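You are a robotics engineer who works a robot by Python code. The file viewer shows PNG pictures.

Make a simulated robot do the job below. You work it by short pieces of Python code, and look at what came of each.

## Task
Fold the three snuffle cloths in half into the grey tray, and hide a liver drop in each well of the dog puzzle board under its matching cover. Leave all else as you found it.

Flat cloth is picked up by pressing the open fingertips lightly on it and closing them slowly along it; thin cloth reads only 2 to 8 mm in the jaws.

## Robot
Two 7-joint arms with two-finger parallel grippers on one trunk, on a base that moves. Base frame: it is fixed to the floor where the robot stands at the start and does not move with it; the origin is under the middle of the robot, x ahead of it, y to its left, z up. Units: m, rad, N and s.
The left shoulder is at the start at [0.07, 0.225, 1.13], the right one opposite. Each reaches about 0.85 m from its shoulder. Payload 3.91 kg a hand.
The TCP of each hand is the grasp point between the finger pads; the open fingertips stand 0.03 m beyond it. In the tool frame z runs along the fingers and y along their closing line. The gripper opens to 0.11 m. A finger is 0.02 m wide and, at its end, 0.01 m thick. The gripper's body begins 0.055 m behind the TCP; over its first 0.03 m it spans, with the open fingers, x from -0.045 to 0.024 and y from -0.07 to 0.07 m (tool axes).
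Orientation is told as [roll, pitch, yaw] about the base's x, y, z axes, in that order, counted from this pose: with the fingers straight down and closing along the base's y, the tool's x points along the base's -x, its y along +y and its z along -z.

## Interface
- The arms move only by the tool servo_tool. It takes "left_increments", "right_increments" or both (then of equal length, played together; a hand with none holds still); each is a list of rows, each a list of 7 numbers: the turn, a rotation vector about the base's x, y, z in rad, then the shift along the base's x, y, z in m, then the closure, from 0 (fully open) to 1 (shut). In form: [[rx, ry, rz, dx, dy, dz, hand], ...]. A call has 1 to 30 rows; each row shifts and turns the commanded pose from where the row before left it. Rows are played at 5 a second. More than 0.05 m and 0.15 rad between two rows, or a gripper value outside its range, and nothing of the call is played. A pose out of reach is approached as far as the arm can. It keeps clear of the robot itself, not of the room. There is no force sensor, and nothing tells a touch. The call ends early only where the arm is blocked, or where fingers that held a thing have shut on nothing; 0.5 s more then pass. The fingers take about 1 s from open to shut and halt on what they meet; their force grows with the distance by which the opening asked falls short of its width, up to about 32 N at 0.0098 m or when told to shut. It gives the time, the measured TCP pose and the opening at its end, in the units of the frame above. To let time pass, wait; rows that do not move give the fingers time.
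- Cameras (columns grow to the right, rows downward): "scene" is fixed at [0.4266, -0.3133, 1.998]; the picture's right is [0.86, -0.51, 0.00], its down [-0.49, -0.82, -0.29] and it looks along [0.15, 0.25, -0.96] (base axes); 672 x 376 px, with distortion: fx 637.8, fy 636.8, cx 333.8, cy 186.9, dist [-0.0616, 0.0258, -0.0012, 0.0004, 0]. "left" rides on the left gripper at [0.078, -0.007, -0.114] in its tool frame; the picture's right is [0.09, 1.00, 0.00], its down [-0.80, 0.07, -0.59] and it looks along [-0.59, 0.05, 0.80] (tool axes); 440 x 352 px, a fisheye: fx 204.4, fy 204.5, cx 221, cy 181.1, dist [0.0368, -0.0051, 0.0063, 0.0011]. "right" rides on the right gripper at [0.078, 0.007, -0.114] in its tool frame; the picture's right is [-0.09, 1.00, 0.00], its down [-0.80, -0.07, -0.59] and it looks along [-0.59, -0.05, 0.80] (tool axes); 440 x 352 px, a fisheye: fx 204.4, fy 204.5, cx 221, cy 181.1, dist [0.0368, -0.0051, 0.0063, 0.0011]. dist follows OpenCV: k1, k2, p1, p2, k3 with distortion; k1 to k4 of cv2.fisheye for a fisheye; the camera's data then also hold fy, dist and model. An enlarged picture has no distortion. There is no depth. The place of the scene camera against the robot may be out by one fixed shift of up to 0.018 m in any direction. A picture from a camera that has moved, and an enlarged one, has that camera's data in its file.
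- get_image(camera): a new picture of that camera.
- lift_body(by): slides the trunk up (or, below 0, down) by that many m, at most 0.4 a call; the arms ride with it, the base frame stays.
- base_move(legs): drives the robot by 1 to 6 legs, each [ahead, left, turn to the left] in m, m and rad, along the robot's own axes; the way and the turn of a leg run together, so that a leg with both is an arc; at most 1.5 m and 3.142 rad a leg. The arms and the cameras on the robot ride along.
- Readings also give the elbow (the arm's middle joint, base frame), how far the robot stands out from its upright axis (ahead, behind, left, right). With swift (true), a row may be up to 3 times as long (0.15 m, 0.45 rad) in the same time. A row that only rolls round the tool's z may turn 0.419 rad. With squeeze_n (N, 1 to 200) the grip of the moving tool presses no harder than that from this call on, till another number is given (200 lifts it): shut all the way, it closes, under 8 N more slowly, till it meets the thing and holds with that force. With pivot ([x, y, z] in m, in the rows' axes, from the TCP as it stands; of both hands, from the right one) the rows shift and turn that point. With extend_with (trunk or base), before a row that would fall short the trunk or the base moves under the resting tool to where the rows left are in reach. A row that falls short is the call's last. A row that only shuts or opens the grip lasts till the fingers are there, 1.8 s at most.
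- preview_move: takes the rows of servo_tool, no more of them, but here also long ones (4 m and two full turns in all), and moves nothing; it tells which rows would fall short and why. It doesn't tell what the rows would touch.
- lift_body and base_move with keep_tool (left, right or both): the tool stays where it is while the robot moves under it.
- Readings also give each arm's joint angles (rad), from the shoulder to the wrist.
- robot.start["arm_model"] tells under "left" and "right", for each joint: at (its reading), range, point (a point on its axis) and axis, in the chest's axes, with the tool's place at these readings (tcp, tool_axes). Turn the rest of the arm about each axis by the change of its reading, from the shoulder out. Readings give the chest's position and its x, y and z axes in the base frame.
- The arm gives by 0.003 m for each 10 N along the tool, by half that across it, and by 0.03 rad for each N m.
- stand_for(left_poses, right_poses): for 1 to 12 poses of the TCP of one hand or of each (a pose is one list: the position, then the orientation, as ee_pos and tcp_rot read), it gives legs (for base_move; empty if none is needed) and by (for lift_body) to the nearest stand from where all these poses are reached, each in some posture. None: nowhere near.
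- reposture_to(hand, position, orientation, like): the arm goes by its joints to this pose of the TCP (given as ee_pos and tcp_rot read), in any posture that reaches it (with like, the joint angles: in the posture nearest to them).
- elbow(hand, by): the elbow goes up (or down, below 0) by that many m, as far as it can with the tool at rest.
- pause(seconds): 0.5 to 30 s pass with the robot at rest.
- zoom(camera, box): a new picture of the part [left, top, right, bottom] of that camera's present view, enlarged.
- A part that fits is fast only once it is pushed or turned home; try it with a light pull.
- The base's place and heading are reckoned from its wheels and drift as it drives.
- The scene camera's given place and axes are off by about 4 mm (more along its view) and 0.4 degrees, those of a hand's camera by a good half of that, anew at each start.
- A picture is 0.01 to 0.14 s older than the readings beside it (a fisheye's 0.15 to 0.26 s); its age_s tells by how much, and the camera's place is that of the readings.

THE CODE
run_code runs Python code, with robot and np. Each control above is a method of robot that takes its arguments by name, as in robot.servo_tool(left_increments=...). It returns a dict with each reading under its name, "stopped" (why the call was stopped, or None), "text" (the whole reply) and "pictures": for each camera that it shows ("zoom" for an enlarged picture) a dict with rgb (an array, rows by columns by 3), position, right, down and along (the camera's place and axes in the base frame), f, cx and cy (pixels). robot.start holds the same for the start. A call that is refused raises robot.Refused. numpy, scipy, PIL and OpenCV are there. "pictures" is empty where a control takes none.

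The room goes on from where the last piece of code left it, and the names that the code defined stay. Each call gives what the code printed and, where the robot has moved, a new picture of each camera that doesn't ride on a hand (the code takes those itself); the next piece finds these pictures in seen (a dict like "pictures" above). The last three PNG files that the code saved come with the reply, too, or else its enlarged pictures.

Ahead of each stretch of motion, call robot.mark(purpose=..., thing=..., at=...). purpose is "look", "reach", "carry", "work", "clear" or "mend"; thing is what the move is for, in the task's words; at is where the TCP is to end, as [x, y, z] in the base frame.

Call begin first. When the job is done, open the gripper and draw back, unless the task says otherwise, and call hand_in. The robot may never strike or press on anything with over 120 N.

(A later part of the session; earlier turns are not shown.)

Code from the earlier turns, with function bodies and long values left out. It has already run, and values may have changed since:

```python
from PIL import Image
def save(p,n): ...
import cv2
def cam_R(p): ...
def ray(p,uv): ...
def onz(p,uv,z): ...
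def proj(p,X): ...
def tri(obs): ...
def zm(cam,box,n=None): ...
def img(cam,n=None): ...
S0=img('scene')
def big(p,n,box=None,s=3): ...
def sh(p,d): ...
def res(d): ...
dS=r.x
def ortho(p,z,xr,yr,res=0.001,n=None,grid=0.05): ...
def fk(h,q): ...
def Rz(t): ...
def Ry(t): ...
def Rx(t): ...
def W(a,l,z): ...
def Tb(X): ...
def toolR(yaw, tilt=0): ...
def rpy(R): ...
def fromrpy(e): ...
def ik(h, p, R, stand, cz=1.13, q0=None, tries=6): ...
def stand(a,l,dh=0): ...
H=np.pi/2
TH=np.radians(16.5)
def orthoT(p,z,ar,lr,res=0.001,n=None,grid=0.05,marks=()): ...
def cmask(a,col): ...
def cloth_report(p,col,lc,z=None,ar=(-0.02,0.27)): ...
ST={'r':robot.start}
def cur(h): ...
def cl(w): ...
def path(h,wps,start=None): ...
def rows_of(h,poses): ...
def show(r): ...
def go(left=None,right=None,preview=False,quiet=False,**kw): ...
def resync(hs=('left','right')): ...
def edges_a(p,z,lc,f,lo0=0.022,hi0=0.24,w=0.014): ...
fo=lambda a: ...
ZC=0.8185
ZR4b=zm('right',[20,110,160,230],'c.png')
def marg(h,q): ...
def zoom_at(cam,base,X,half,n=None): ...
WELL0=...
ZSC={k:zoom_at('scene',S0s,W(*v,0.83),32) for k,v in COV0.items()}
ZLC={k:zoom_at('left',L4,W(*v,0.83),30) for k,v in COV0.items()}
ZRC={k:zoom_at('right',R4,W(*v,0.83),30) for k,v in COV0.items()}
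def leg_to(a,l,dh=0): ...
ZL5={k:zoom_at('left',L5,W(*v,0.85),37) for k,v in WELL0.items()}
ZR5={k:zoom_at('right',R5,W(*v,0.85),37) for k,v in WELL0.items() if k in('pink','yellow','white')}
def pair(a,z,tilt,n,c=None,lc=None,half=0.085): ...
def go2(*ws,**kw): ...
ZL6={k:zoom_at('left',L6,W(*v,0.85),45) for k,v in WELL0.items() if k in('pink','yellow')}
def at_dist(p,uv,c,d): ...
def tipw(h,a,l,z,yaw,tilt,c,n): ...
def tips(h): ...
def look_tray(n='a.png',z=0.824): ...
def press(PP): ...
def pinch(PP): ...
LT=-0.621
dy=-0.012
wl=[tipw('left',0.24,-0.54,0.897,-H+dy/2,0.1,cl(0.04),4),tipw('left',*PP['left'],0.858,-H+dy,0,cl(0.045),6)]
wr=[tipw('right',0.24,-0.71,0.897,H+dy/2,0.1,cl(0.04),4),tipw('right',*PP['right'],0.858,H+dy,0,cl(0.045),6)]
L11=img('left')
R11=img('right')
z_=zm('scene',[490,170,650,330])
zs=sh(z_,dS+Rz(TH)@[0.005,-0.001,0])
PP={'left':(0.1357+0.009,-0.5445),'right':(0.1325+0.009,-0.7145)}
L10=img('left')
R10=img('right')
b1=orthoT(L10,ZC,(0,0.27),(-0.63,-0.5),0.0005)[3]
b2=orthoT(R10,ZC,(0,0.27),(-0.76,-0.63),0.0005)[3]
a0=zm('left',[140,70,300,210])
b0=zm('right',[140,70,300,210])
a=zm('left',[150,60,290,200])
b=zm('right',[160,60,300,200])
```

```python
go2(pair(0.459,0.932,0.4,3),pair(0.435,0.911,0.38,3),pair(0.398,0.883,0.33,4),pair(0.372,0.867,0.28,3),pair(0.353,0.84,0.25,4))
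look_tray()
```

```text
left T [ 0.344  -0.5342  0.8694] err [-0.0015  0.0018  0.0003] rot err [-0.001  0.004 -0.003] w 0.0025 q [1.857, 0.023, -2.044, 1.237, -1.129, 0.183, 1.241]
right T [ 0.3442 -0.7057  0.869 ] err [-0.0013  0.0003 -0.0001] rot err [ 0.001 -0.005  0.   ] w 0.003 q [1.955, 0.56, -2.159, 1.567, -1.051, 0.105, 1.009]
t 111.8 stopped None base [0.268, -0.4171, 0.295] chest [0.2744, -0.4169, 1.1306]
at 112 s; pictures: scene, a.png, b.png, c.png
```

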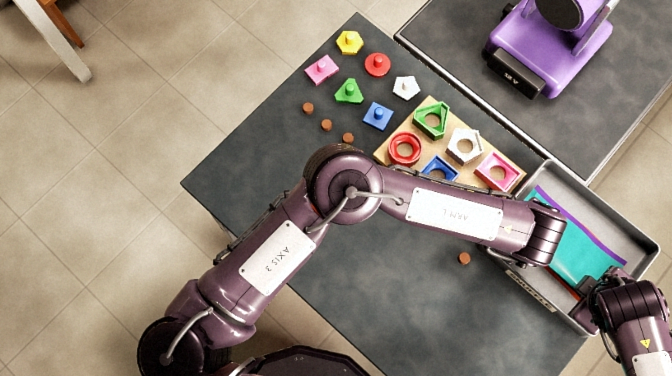

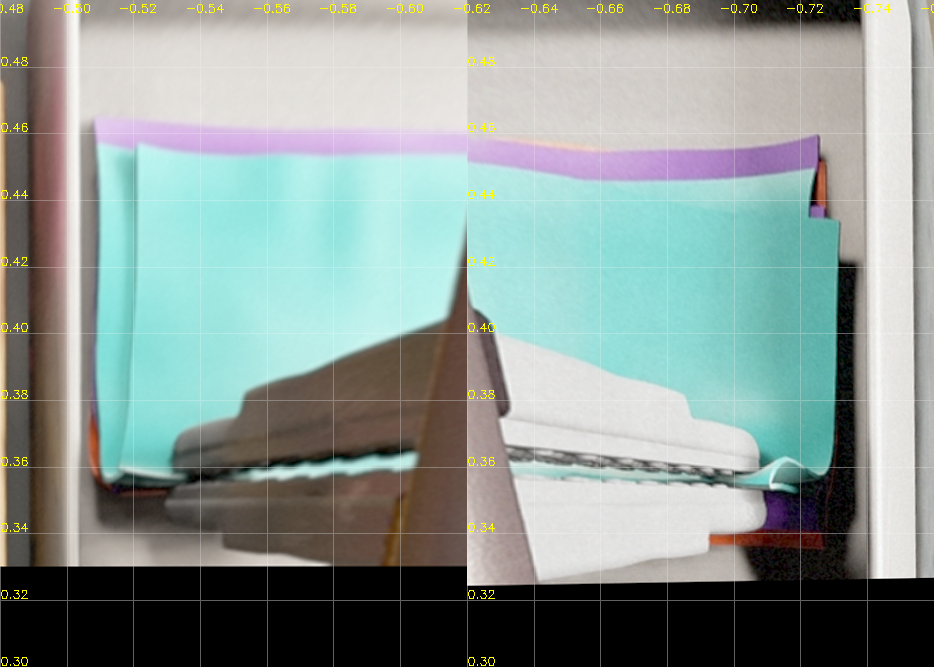

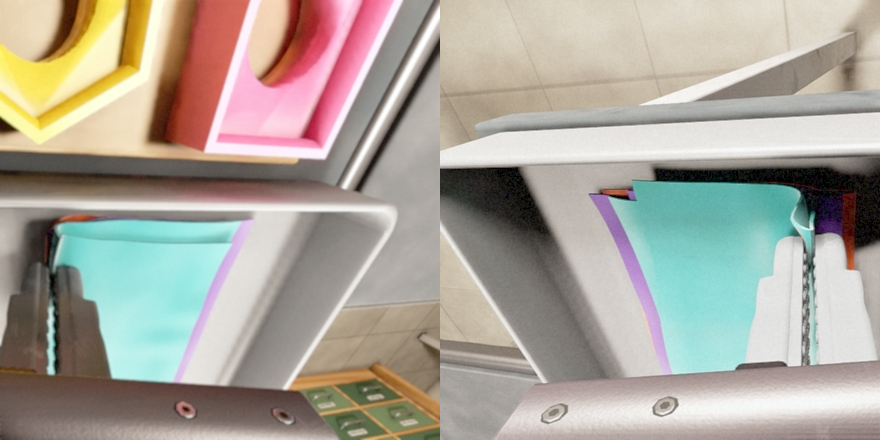

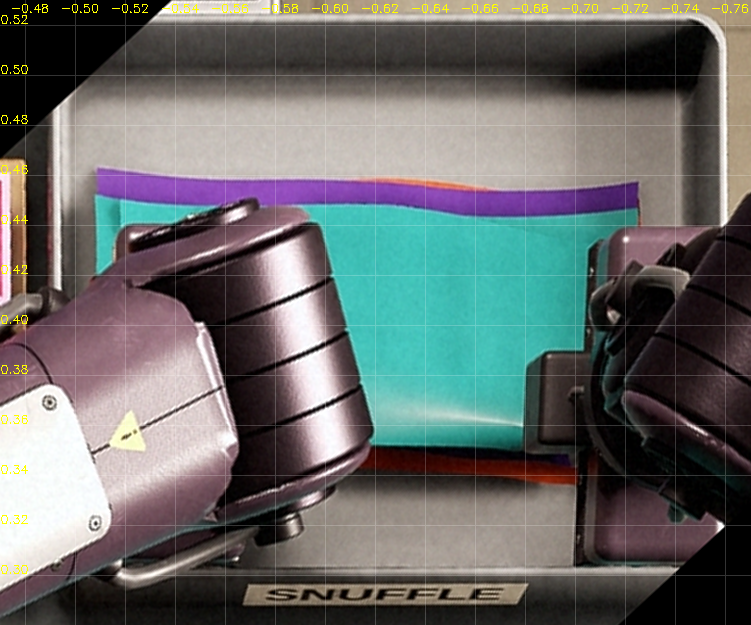

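```python
robot.mark(purpose='clear',thing='teal snuffle cloth',at=list(map(float,pair(0.325,0.90,0.22,1)['left'][0])))
go2(pair(0.349,0.843,0.27,3,cl(0.026)),pair(0.342,0.86,0.27,3,cl(0.028)),pair(0.325,0.90,0.22,4,cl(0.034)))
look_tray()
```

```text
left T [ 0.3184 -0.5349  0.9291] err [-0.      0.0011 -0.0002] rot err [ 0.003 -0.004  0.002] w 0.034 q [1.965, 0.072, -1.951, 1.344, -1.246, 0.243, 1.278]
right T [ 0.3175 -0.7063  0.9287] err [-0.001  -0.0003 -0.0006] rot err [ 0.001 -0.003  0.   ] w 0.0335 q [2.096, 0.607, -2.124, 1.672, -1.171, 0.202, 1.042]
t 114.8 stopped None base [0.268, -0.4171, 0.295] chest [0.2741, -0.417, 1.1298]
at 115 s; pictures: scene, a.png, b.png, c.png
```

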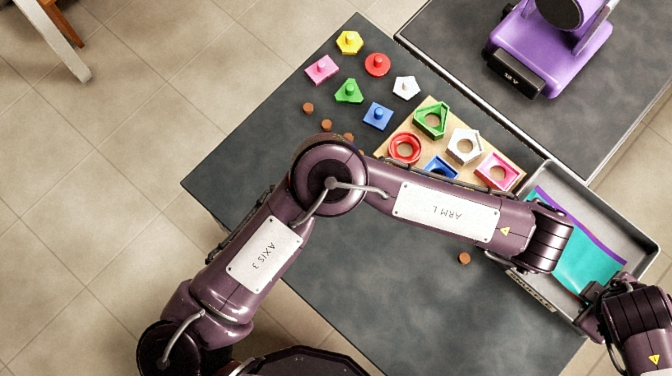

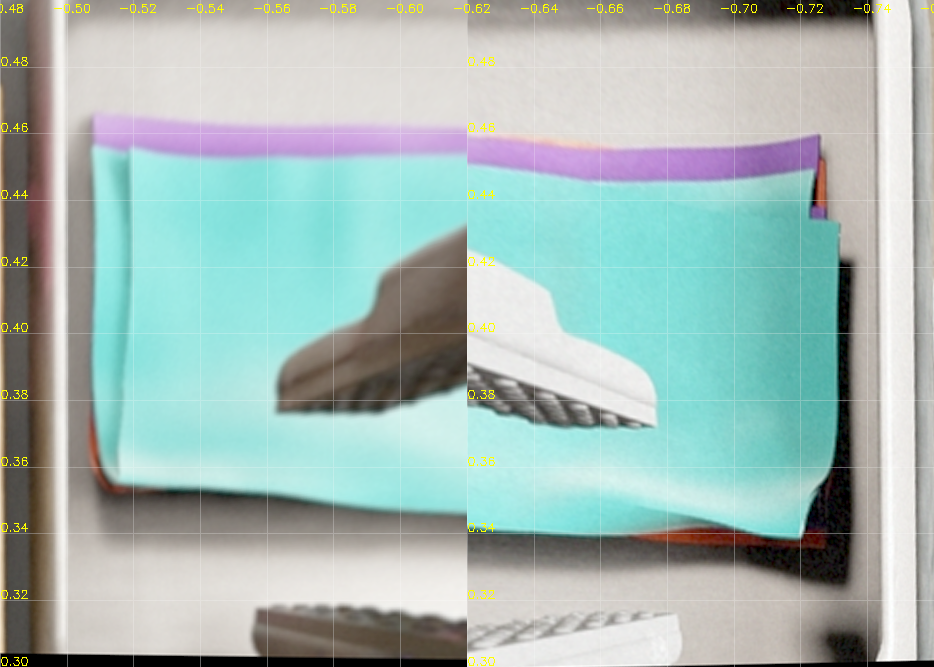

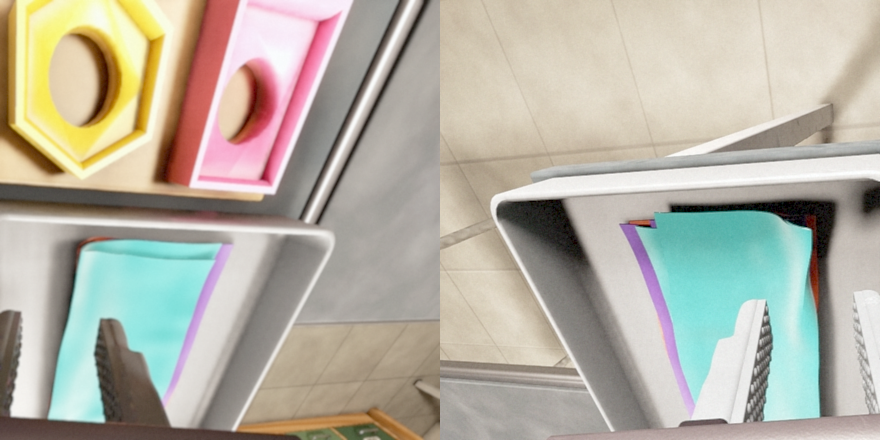

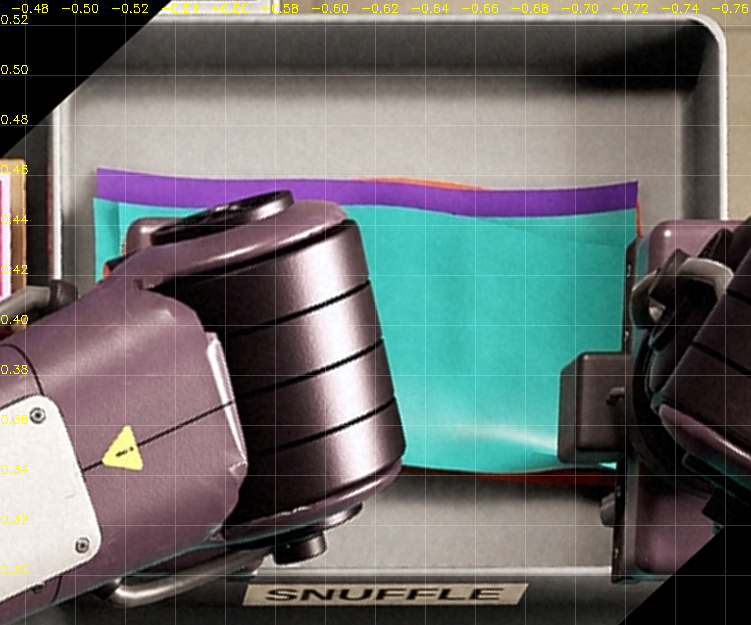

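```python
def mont(ps,n,cols=2,s=1.5,grid=True):
    ims=[]
    for p in ps:
        a=cv2.resize(np.array(p['rgb']).astype(np.uint8),None,fx=s,fy=s,interpolation=cv2.INTER_CUBIC)
        if grid:
            for x in range(0,int(a.shape[1]/s),50):
                X=int((x+.5)*s);cv2.line(a,(X,0),(X,6),(0,0,0),1);cv2.putText(a,str(x),(X-10,18),0,0.4,(0,0,0),1)
            for y in range(50,int(a.shape[0]/s),50):
                Y=int((y+.5)*s);cv2.line(a,(0,Y),(6,Y),(0,0,0),1);cv2.putText(a,str(y),(8,Y+4),0,0.4,(0,0,0),1)
        ims.append(a)
    while len(ims)%cols: ims.append(np.zeros_like(ims[0]))
    Image.fromarray(np.vstack([np.hstack(ims[i:i+cols]) for i in range(0,len(ims),cols)])).save(n)
L12=img('left')
ZL12={k:zoom_at('left',L12,W(*v,0.85),48) for k,v in WELL0.items() if k in('pink','yellow')}
mont([ZL5['pink'],ZR5['pink'],ZL6['pink'],ZL12['pink']],'a.png',s=1.5)
```

```text
at 115 s; pictures: a.png
```

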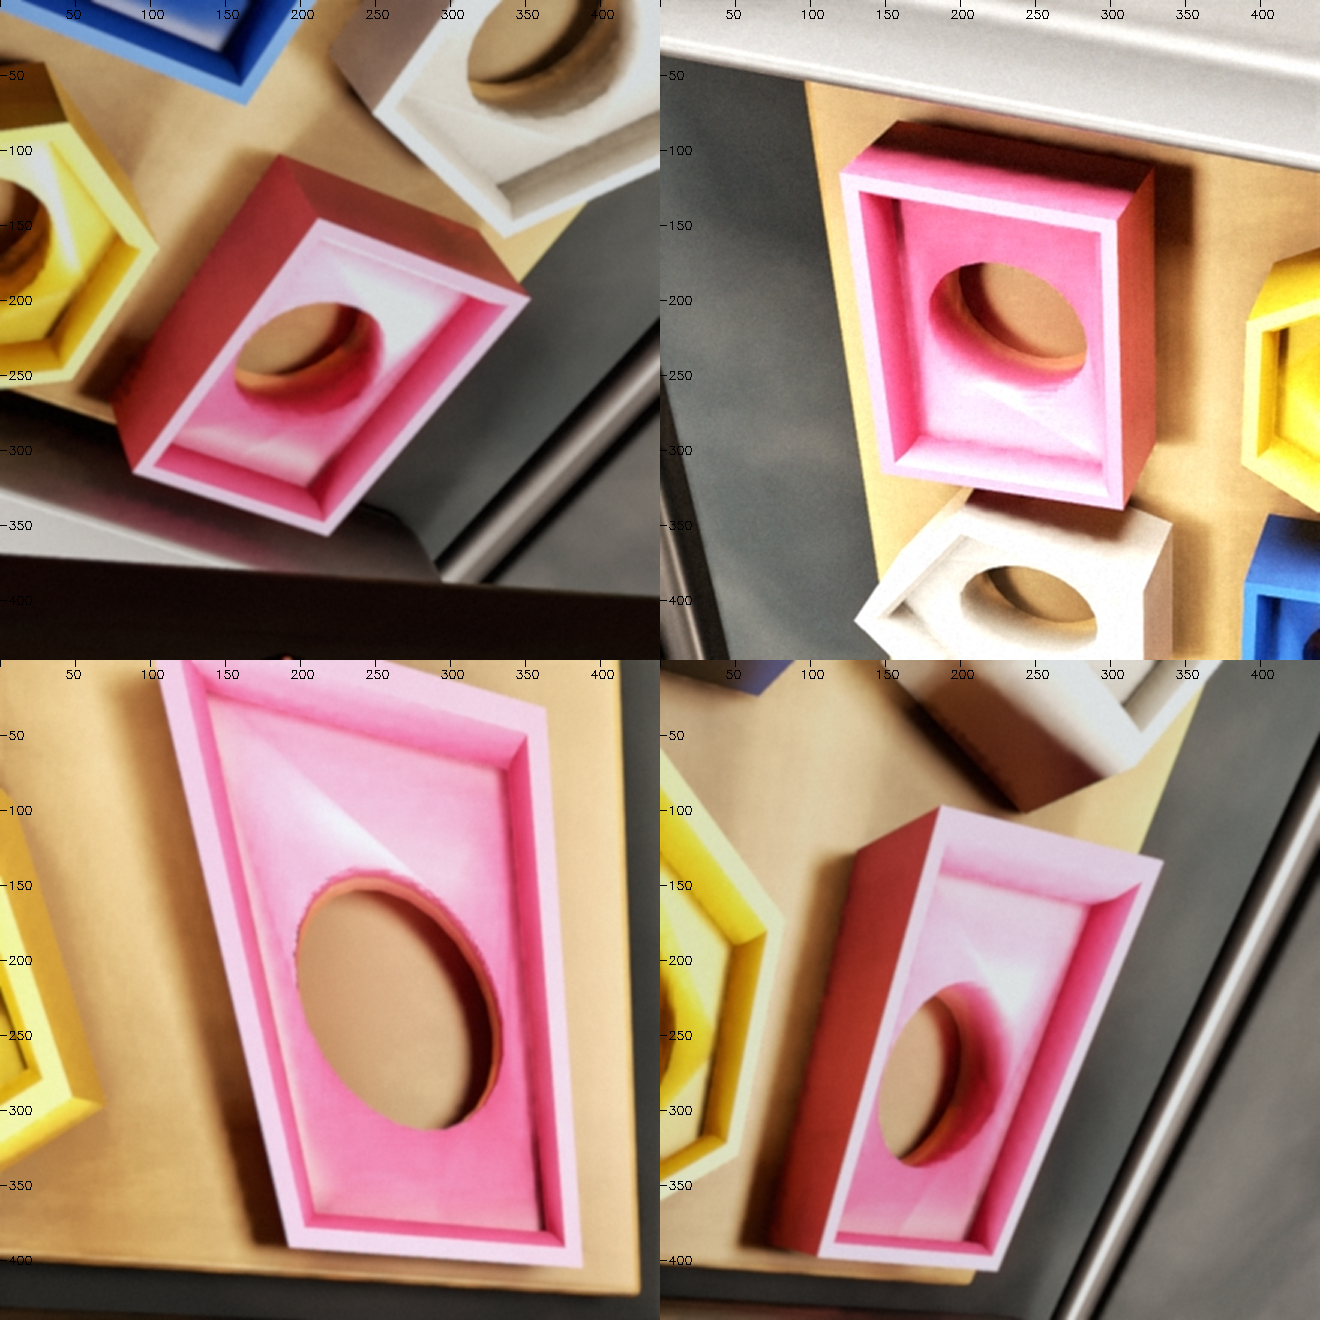

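```python
def d2(u,s=1.5): return ((u[0]+.5)/s-.5,(u[1]+.5)/s-.5)
A_,B_,C_,D_=ZL5['pink'],ZR5['pink'],ZL6['pink'],ZL12['pink']
O={'top NL':[(A_,(319,218)),(B_,(465,510)),(D_,(281,146))],
'top FL':[(A_,(530,298)),(B_,(223,473)),(C_,(545,48)),(D_,(503,201))],
'top FR':[(A_,(328,536)),(B_,(180,172)),(C_,(582,607)),(D_,(337,611))],
'top NR':[(A_,(133,472)),(B_,(457,220)),(C_,(289,587)),(D_,(157,596))],
'in FL':[(C_,(526,75)),(D_,(482,223)),(A_,(505,306))],'in FR':[(C_,(565,587)),(D_,(323,595)),(B_,(200,191))],
'floor FL':[(C_,(507,110)),(D_,(431,246)),(B_,(262,436))],'floor FR':[(C_,(545,570)),(D_,(317,582)),(A_,(309,486)),(B_,(243,200))],
'foot NL':[(A_,(279,155)),(D_,(195,190)),(B_,(497,443))]}
for k,o in O.items():
    X,rr=tri([(p,d2(u)) for p,u in o]); ol=[(p,d2(u)) for p,u in o if p is not B_]
    print(k,Tb(X),rr,'left only',Tb(tri(ol)[0]))
```

```text
top NL [ 0.3926 -0.4026  0.8635] [0.0004 0.0019 0.002 ] left only [ 0.3937 -0.4024  0.8635]
top FL [ 0.4437 -0.4022  0.8639] [0.0004 0.0017 0.0006 0.0018] left only [ 0.4437 -0.402   0.865 ]
top FR [ 0.4441 -0.4727  0.864 ] [0.0003 0.0014 0.0005 0.0017] left only [ 0.4438 -0.4721  0.8654]
top NR [ 0.3927 -0.473   0.8636] [0.0003 0.0015 0.0006 0.0019] left only [ 0.3925 -0.4724  0.8652]
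in FL [ 0.4404 -0.4054  0.8652] [0.0003 0.0014 0.0012] left only [ 0.4404 -0.4054  0.8652]
in FR [ 0.4409 -0.4695  0.8625] [0.0002 0.0005 0.0006] left only [ 0.4409 -0.4693  0.8634]
floor FL [ 0.4382 -0.4079  0.8561] [0.0008 0.0015 0.0019] left only [ 0.4379 -0.408   0.8588]
floor FR [ 0.4374 -0.4665  0.8582] [0.0008 0.0036 0.0018 0.0028] left only [ 0.4385 -0.4666  0.8582]
foot NL [ 0.3926 -0.4029  0.8365] [0.0002 0.0017 0.0018] left only [ 0.3933 -0.4025  0.8371]
at 115 s; pictures: none, as the robot has not moved
```

```python
WELL={'red':(0.339,-0.275),'blue':(0.339,-0.356),'yellow':(0.339,-0.437),'green':(0.418,-0.275),'white':(0.418,-0.356),'pink':(0.418,-0.437)}
def patch(p,c,z,half=0.045,res=0.0002,grid=0.01):
    return orthoT(p,z,(c[0]-half,c[0]+half),(c[1]-half,c[1]+half),res,grid=0)[0][:int(2*half/res),:int(2*half/res)].copy()
def six(f,n,keys=(('green','white','pink'),('red','blue','yellow'))):
    Image.fromarray(np.vstack([np.hstack([f(k) for k in ks]) for ks in keys])).save(n)
six(lambda k:patch(ZL5[k] if k!='yellow' else ZL12[k],WELL[k],0.864),'a.png')
mont([ZLC[k] for k in ('yellow','red','white','pink','green','blue')],'b.png',cols=3,s=1)
mont([ZRC[k] for k in ('yellow','red','white','pink','green','blue')],'c.png',cols=3,s=1)
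```

```text
at 115 s; pictures: a.png, b.png, c.png
```

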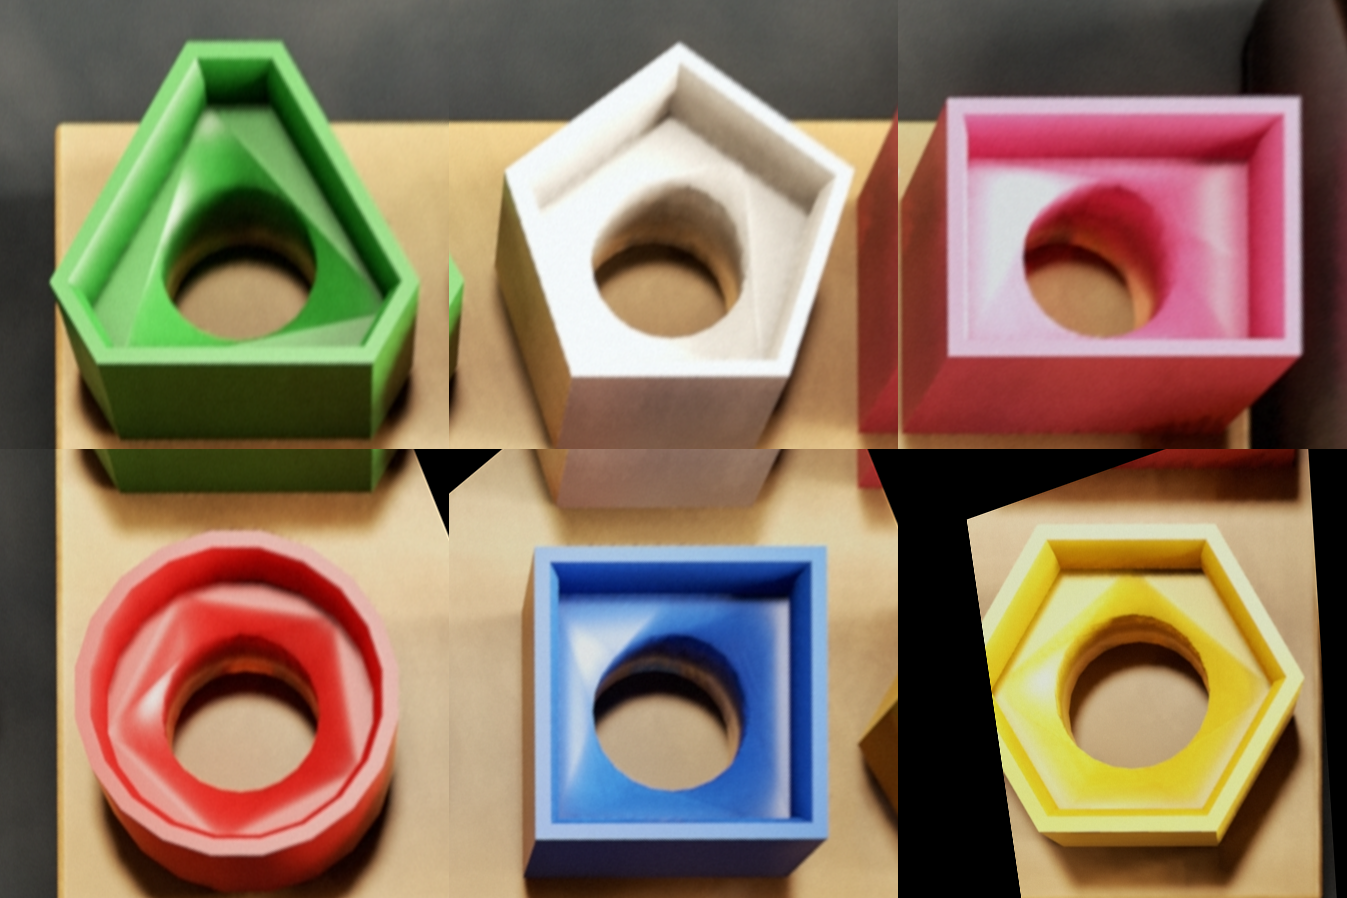

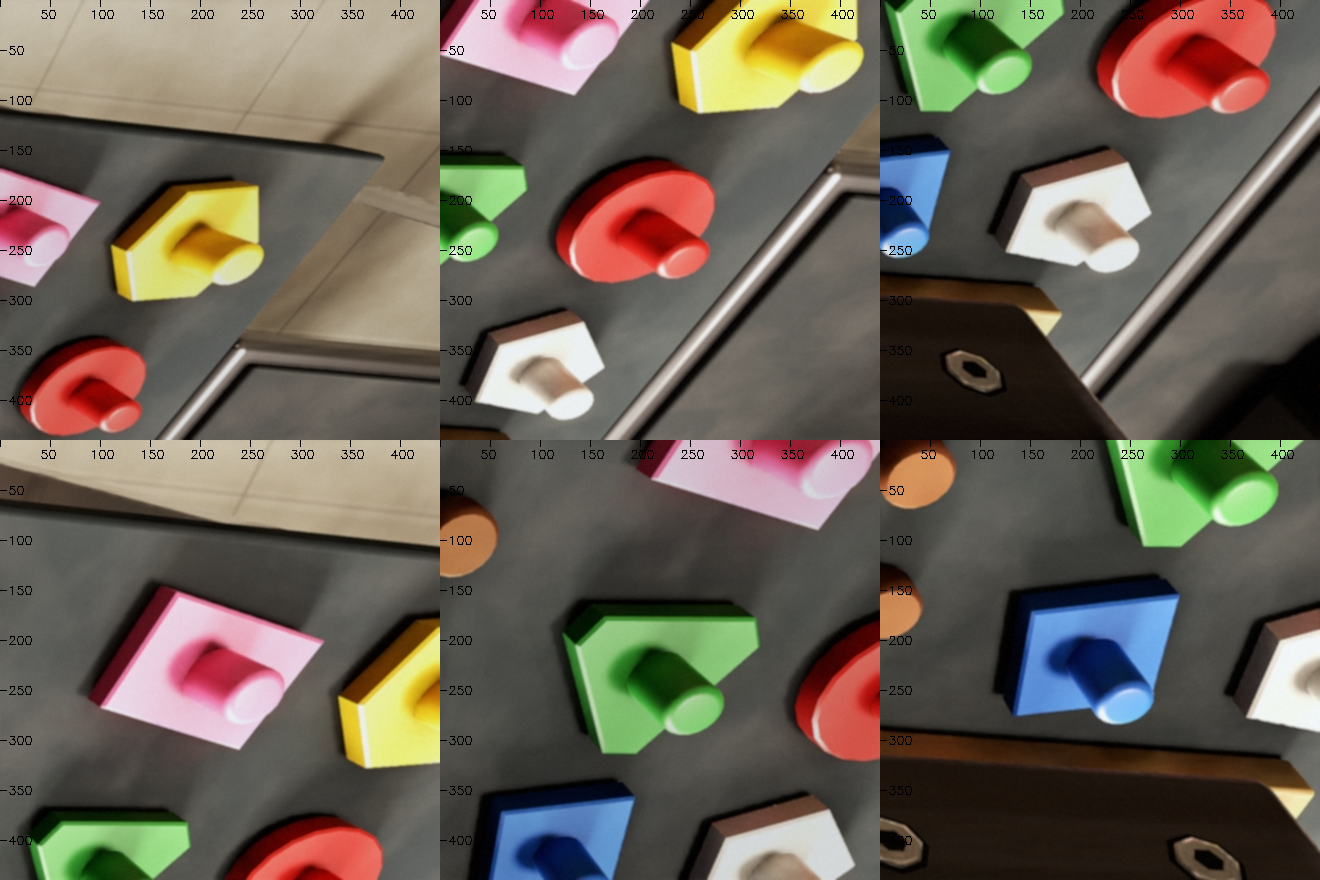

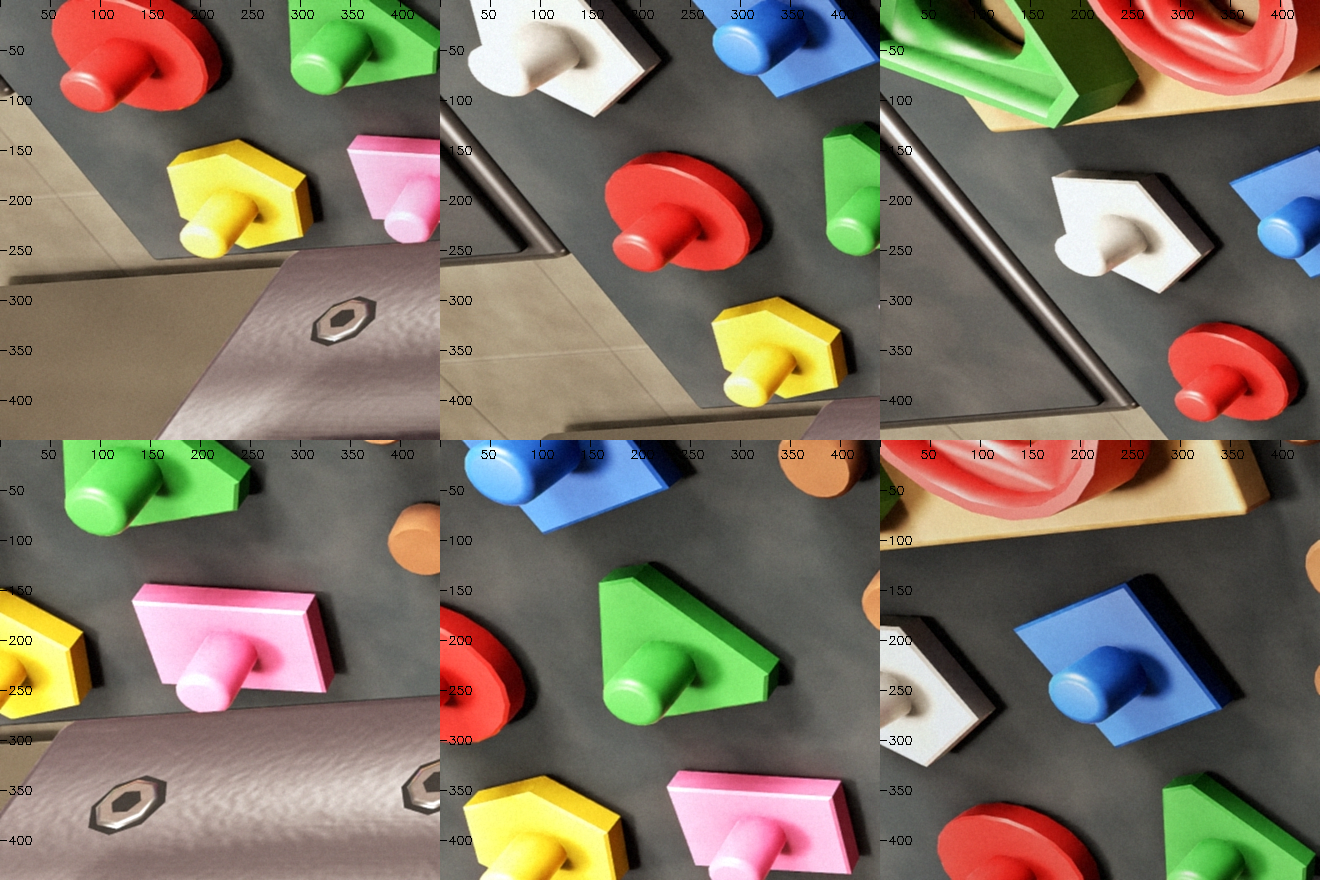

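```python
O={'pink NL':((176,153),(325,252)),'pink FL':((323,202),(163,245)),'pink FR':((240,309),(133,160)),'pink NR':((103,268),(306,175)),'pink knob':((254,255),(205,251)),'pink NRb':((89,260),(316,154)),
'blue NL':((150,172),(341,268)),'blue FL':((299,154),(235,306)),'blue NR':((133,275),(247,146)),'blue knob':((244,263),(199,259)),'green knob':((254,270),(190,260)),'red knob':((243,259),(197,249)),'yellow knob':((238,263),(202,238))}
for k,(l,r_) in O.items():
    c=k.split()[0]; X,rr=tri([(ZLC[c],l),(ZRC[c],r_)]); print(k,Tb(X),rr)
KC=(('yellow','red','white'),('pink','green','blue'))
COV={'pink':(0.36,-0.04),'green':(0.36,-0.115),'blue':(0.36,-0.19),'yellow':(0.445,-0.04),'red':(0.445,-0.115),'white':(0.445,-0.19)}
six(lambda k:patch(ZLC[k],COV[k],0.8255),'a.png',KC)
six(lambda k:patch(sh(ZSC[k],dS+Rz(TH)@[0.005,0,0]),COV[k],0.8255),'b.png',KC)
```

```text
pink NL [ 0.3378 -0.0141  0.8265] [0.0009 0.0009]
pink FL [ 0.3938 -0.024   0.828 ] [0.001 0.001]
pink FR [ 0.3881 -0.0623  0.8266] [0.0013 0.0013]
pink NR [ 0.3305 -0.052   0.8284] [0.0012 0.0012]
pink knob [ 0.3635 -0.0379  0.8482] [0.0014 0.0014]
pink NRb [ 0.3309 -0.0525  0.8179] [0.0015 0.0015]
blue NL [ 0.3347 -0.1743  0.827 ] [0.0003 0.0003]
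blue FL [ 0.3801 -0.1632  0.8262] [0.0006 0.0006]
blue NR [ 0.3455 -0.2179  0.8276] [0.0005 0.0005]
blue knob [ 0.3625 -0.1906  0.8505] [0.0005 0.0005]
green knob [ 0.3638 -0.1147  0.8492] [0.0006 0.0006]
red knob [ 0.4493 -0.1152  0.8488] [0.001 0.001]
yellow knob [ 0.4501 -0.0382  0.8478] [0.001 0.001]
at 115 s; pictures: a.png, b.png
```

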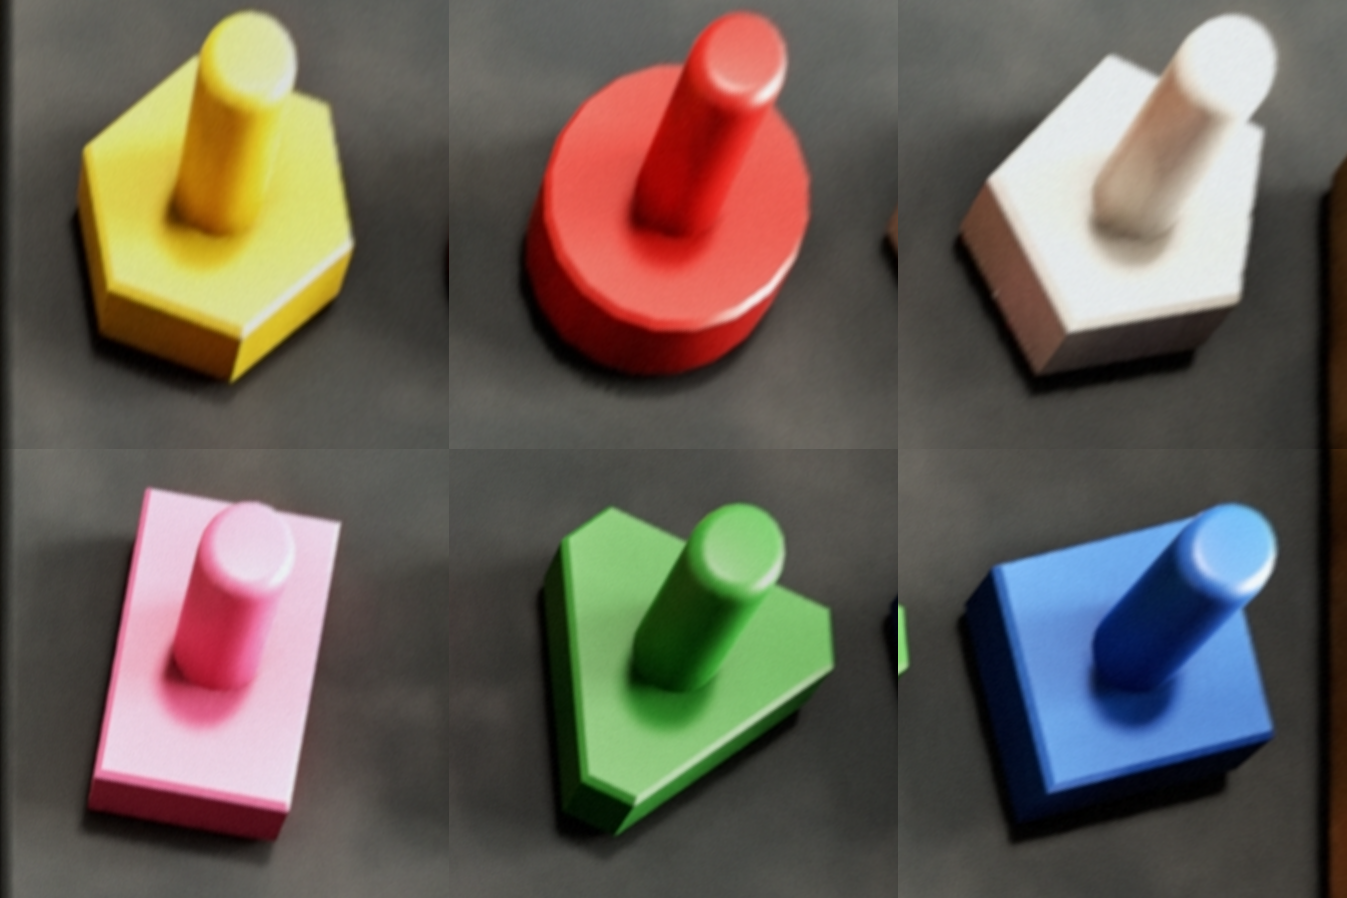

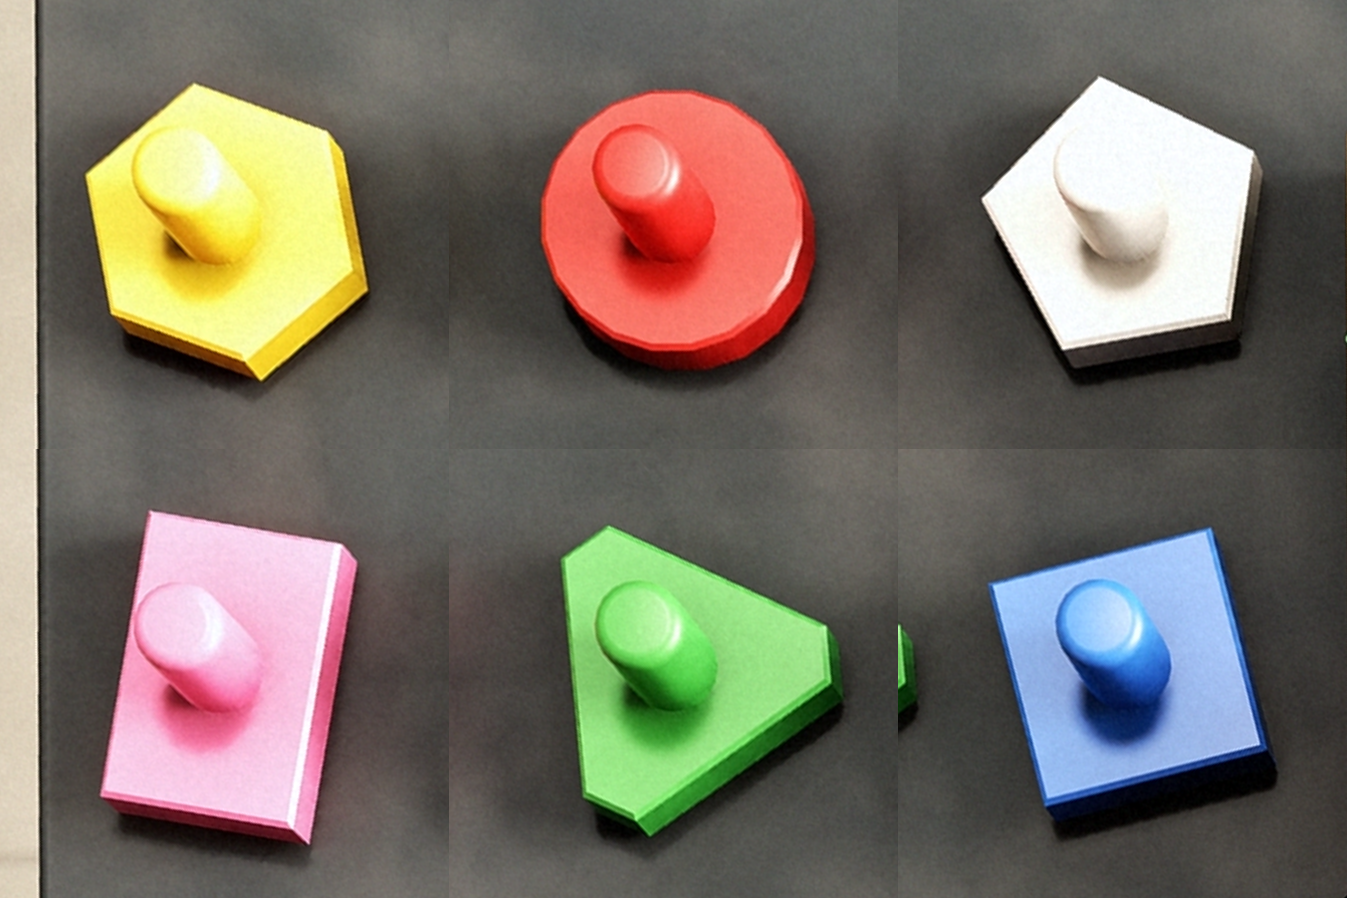

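```python
D=np.radians
S0c=sh(S0,dS+Rz(TH)@[0.005,0,0])
zd=zm('scene',[295,92,395,188]); zd=sh(zd,dS+Rz(TH)@[0.005,0,0])
orthoT(zd,0.828,(0.24,0.32),(-0.30,-0.05),0.0002,'a.png',grid=0.01);
orthoT(ZR4b,0.828,(0.24,0.32),(-0.30,-0.05),0.0002,'b.png',grid=0.01);
q0=np.array(ST['r']['left_joint angles'])
for st in [(-0.19,-0.465),(-0.18,-0.45)]:
  print(st)
  for n,a_,l_,z,y in [('d6',0.25,-0.495,0.85,-20),('d5',0.266,-0.262,0.85,-15),('d1',0.275,-0.075,0.85,-70),('wp',0.418,-0.437,0.895,-25),('wp2',0.418,-0.437,0.90,-100),('wp hi',0.418,-0.437,0.94,-100),('cy',0.45,-0.038,0.86,-60),('cy hi',0.45,-0.038,0.94,-60),('cp',0.363,-0.038,0.86,-20),('wy',0.339,-0.437,0.9,-40)]:
    e,q=ik('left',W(a_,l_,z),toolR(D(y)),stand(*st),tries=1,q0=q0); print('  %-6s'%n,round(e,4),q.round(2))
```

```text
(-0.19, -0.465)
  d6     0.0 [ 1.71  0.12 -1.79  1.57 -1.37  0.14  2.67]
  d5     0.0 [ 1.85  0.78 -1.99  1.87 -1.3   0.13  2.37]
  d1     0.0 [ 2.03  1.12 -2.23  1.69 -1.31  0.16  0.87]
  wp     0.0 [ 1.77 -0.08 -2.    0.75 -1.42  0.46  1.95]
  wp2    0.0 [ 1.89 -0.09 -2.25  0.88 -1.2   0.69  0.82]
  wp hi  0.0 [ 1.97 -0.11 -2.28  0.88 -1.24  0.78  0.8 ]
  cy     0.0002 [ 1.65  0.36 -2.52  0.36 -1.25  0.88  0.63]
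  cy hi  0.0073 [ 1.82  0.37 -2.52  0.42 -1.42  0.87  0.53]
  cp     0.0 [ 1.86  0.87 -2.13  1.17 -1.34  0.3   1.5 ]
  wy     0.0 [ 1.83  0.18 -1.86  1.33 -1.4   0.3   2.01]
(-0.18, -0.45)
  d6     0.0 [ 1.7   0.08 -1.78  1.57 -1.37  0.14  2.71]
  d5     0.0 [ 1.85  0.76 -1.98  1.91 -1.3   0.12  2.43]
  d1     0.0 [ 2.03  1.14 -2.22  1.75 -1.32  0.14  0.92]
  wp     0.0 [ 1.77 -0.08 -1.97  0.79 -1.42  0.44  2.  ]
  wp2    0.0 [ 1.89 -0.1  -2.21  0.91 -1.22  0.66  0.85]
  wp hi  0.0 [ 1.97 -0.12 -2.22  0.9  -1.26  0.74  0.82]
  cy     0.0 [ 1.78  0.47 -2.46  0.68 -1.18  0.72  0.79]
  cy hi  0.0 [ 1.9   0.41 -2.52  0.6  -1.36  0.83  0.65]
  cp     0.0 [ 1.87  0.9  -2.12  1.26 -1.34  0.27  1.56]
  wy     0.0 [ 1.82  0.15 -1.84  1.34 -1.4   0.3   2.05]
at 115 s; pictures: a.png, b.png
```

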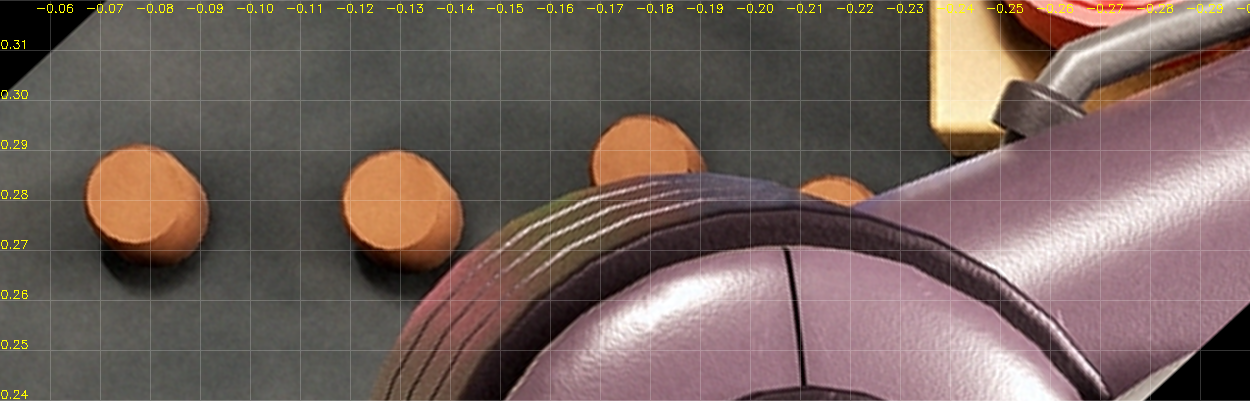

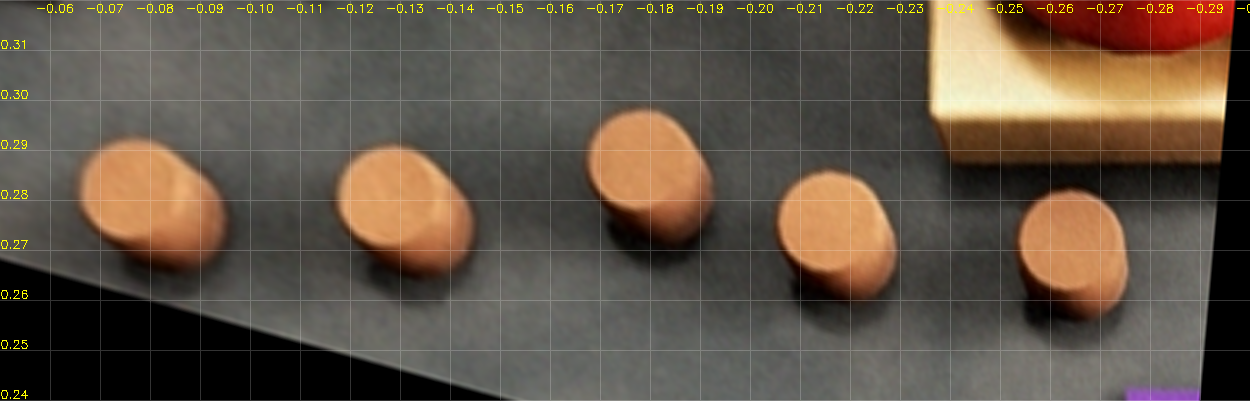

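```python
DROP={1:(0.281,-0.077),2:(0.280,-0.128),3:(0.287,-0.178),4:(0.275,-0.2157),5:(0.271,-0.2637),6:(0.255,-0.496)}
lg=leg_to(-0.17,-0.44); lg[2]=0.0; print(lg)
robot.mark(purpose='reach',thing='liver drop',at=list(map(float,W(*DROP[6],0.851))))
r=robot.base_move(legs=[lg]); ST['r']=r; resync(); show(r); print(r['stopped'],r['stands out'])
print(Tb(np.r_[r['robot x, y, heading'][:2],0]),np.degrees(r['robot x, y, heading'][2]))
L13=img('left')
ZL13={k:zoom_at('left',L13,W(*v,0.86),50) for k,v in WELL.items() if k in('pink','yellow','white','blue')}
Z13d=zoom_at('left',L13,W(*DROP[6],0.825),35)
big(L13,'a.png',s=2)
six(lambda k:patch(ZL13[k],WELL[k],0.864),'b.png',(('white','pink'),('blue','yellow')))
Image.fromarray(patch(Z13d,DROP[6],0.829)).save('c.png')
```

```text
[0.07657951932530979, 0.08136163010280884, 0.0]
left T [ 0.3954 -0.4504  0.9295] err [0. 0. 0.] rot err [0. 0. 0.] w 0.034 q [1.965, 0.072, -1.95, 1.34, -1.248, 0.246, 1.274]
right T [ 0.3948 -0.6216  0.9288] err [0. 0. 0.] rot err [0. 0. 0.] w 0.0335 q [2.096, 0.607, -2.124, 1.672, -1.171, 0.202, 1.042]
t 116.6 stopped None base [0.3209, -0.3154, 0.295] chest [0.3244, -0.3153, 1.1298]
None [0.61, 0.26, 0.3, 0.46]
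[-0.1667 -0.4391  0.    ] 16.902254956359286
at 117 s; pictures: scene, a.png, b.png, c.png
```

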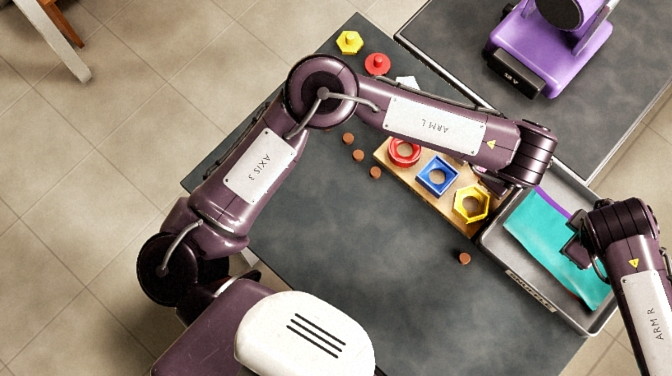

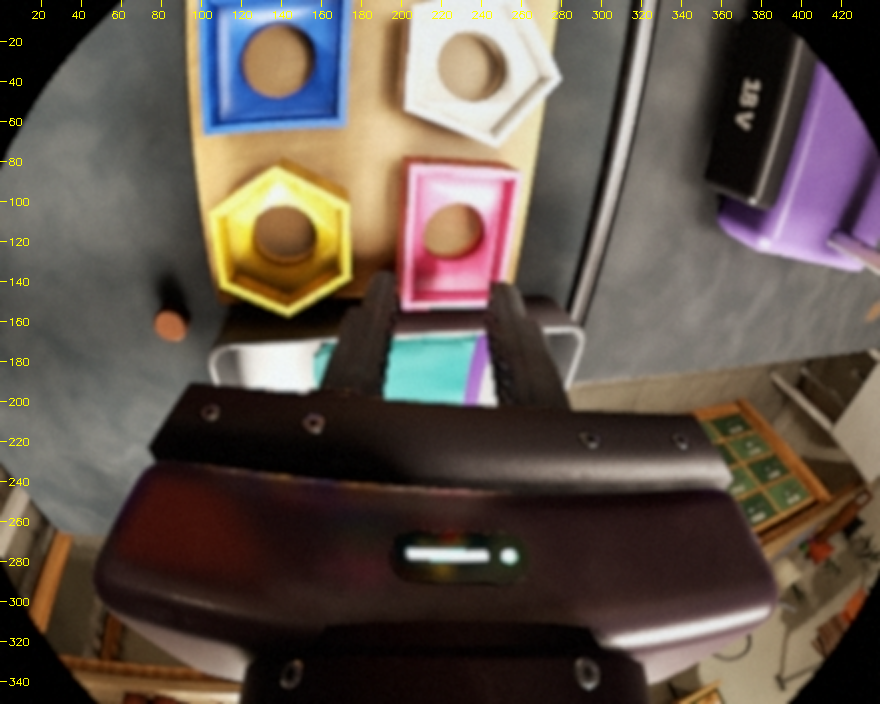

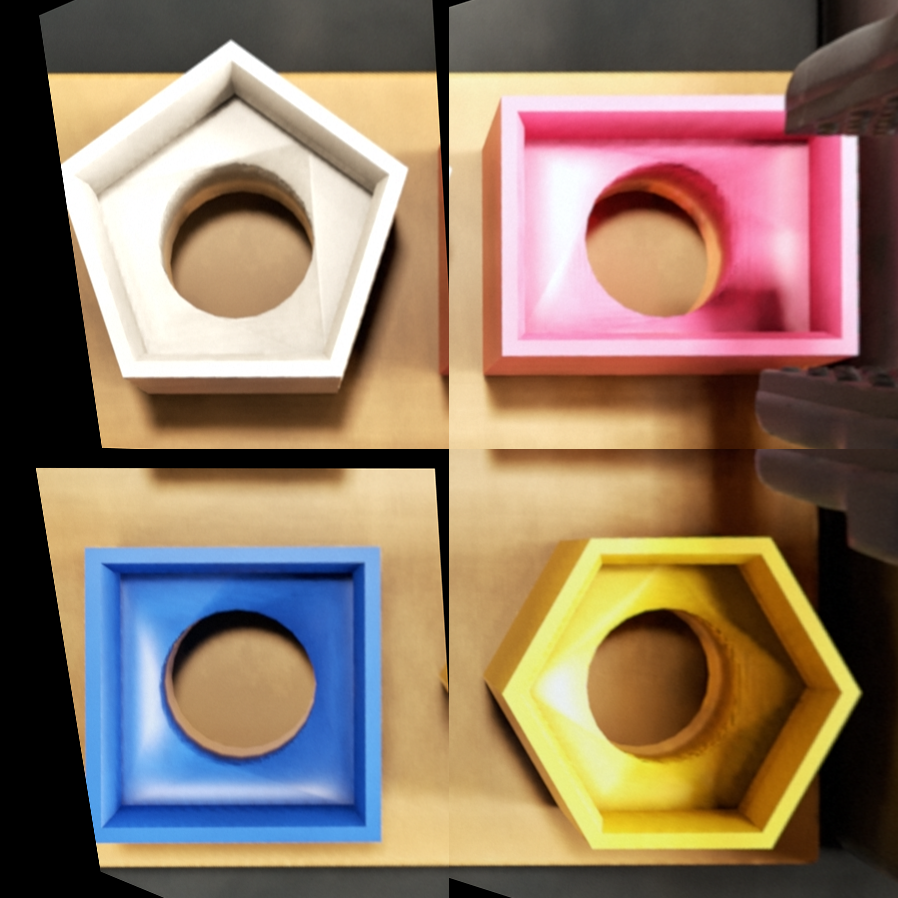

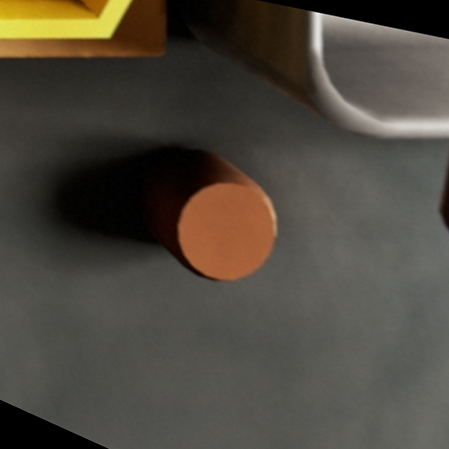

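```python
WELL={'red':(0.335,-0.277),'blue':(0.335,-0.3577),'yellow':(0.335,-0.4386),'green':(0.4178,-0.277),'white':(0.4178,-0.3575),'pink':(0.4178,-0.4384)}
DROP[6]=(0.2538,-0.4965)
wl=[tipw('left',0.30,-0.483,0.897,D(-52),0.07,cl(0.034),7),tipw('left',*DROP[6],0.85,D(-30),0,cl(0.034),7)]
wr=[tipw('right',0.30,-0.68,0.935,H,0.1,cl(0.05),6),tipw('right',0.17,-0.74,0.95,H,0,cl(0.06),8)]
r=go(left=wl,right=wr,preview=True)
if 'every row is in reach' in r['text']:
    go(left=wl,right=wr); print(ST['r']['left_elbow'])
    L14=img('left'); Z14d=zoom_at('left',L14,W(*DROP[6],0.835),50)
    ZL14={k:zoom_at('left',L14,W(*v,0.86),45) for k,v in WELL.items() if k in('yellow','blue')}
    big(L14,'a.png',s=2); save(Z14d,'b.png')
    Image.fromarray(np.hstack([patch(Z14d,DROP[6],0.829)]+[patch(ZL14[k],WELL[k],0.864) for k in ZL14])).save('c.png')
```

```text
left 14 rows; max step 0.0197 0.13
right 14 rows; max step 0.0262 0.027
right hand would fall short: row 13, 14 (row 13: joint 3, 5 at its end (1 is at the shoulder); short by 0.004 m and 0.0 rad; another posture of the arm reaches the last pose; with extend_with the robot looks for a place from which the rows are in reach)
at 117 s; pictures: scene
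```

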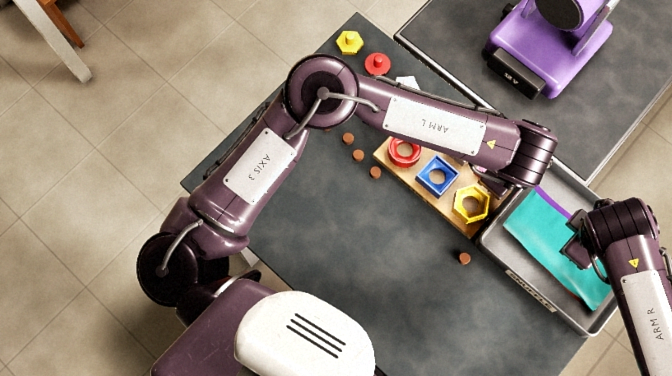

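```python
wr=[tipw('right',0.32,-0.68,0.935,H,0.15,cl(0.05),6),tipw('right',0.235,-0.73,0.95,H,0.1,cl(0.06),8)]
r=go(left=wl,right=wr,preview=True)
if 'every row is in reach' in r['text']:
    go(left=wl,right=wr); print(ST['r']['left_elbow'])
    L14=img('left'); Z14d=zoom_at('left',L14,W(*DROP[6],0.835),50)
    ZL14={k:zoom_at('left',L14,W(*v,0.86),45) for k,v in WELL.items() if k in('yellow','blue')}
    big(L14,'a.png',s=2); save(Z14d,'b.png')
    Image.fromarray(np.hstack([patch(Z14d,DROP[6],0.829)]+[patch(ZL14[k],WELL[k],0.864) for k in ZL14])).save('c.png')
```

```text
left 14 rows; max step 0.0197 0.13
right 14 rows; max step 0.0233 0.016
every row is in reach
left T [ 0.2535 -0.497   0.8798] err [-0.0003 -0.0005 -0.0002] rot err [0.    0.    0.002] w 0.034 q [1.906, 0.024, -1.888, 1.63, -1.241, 0.312, 2.646]
right T [ 0.2323 -0.7305  0.979 ] err [ 0.0003 -0.0005 -0.0009] rot err [ 0.003 -0.002  0.003] w 0.0595 q [2.562, 1.136, -2.292, 2.196, -1.464, 0.333, 0.951]
t 120.6 stopped None base [0.3209, -0.3155, 0.295] chest [0.3235, -0.3168, 1.1307]
[0.597, -0.008, 1.224]
at 121 s; pictures: scene, a.png, b.png, c.png
```

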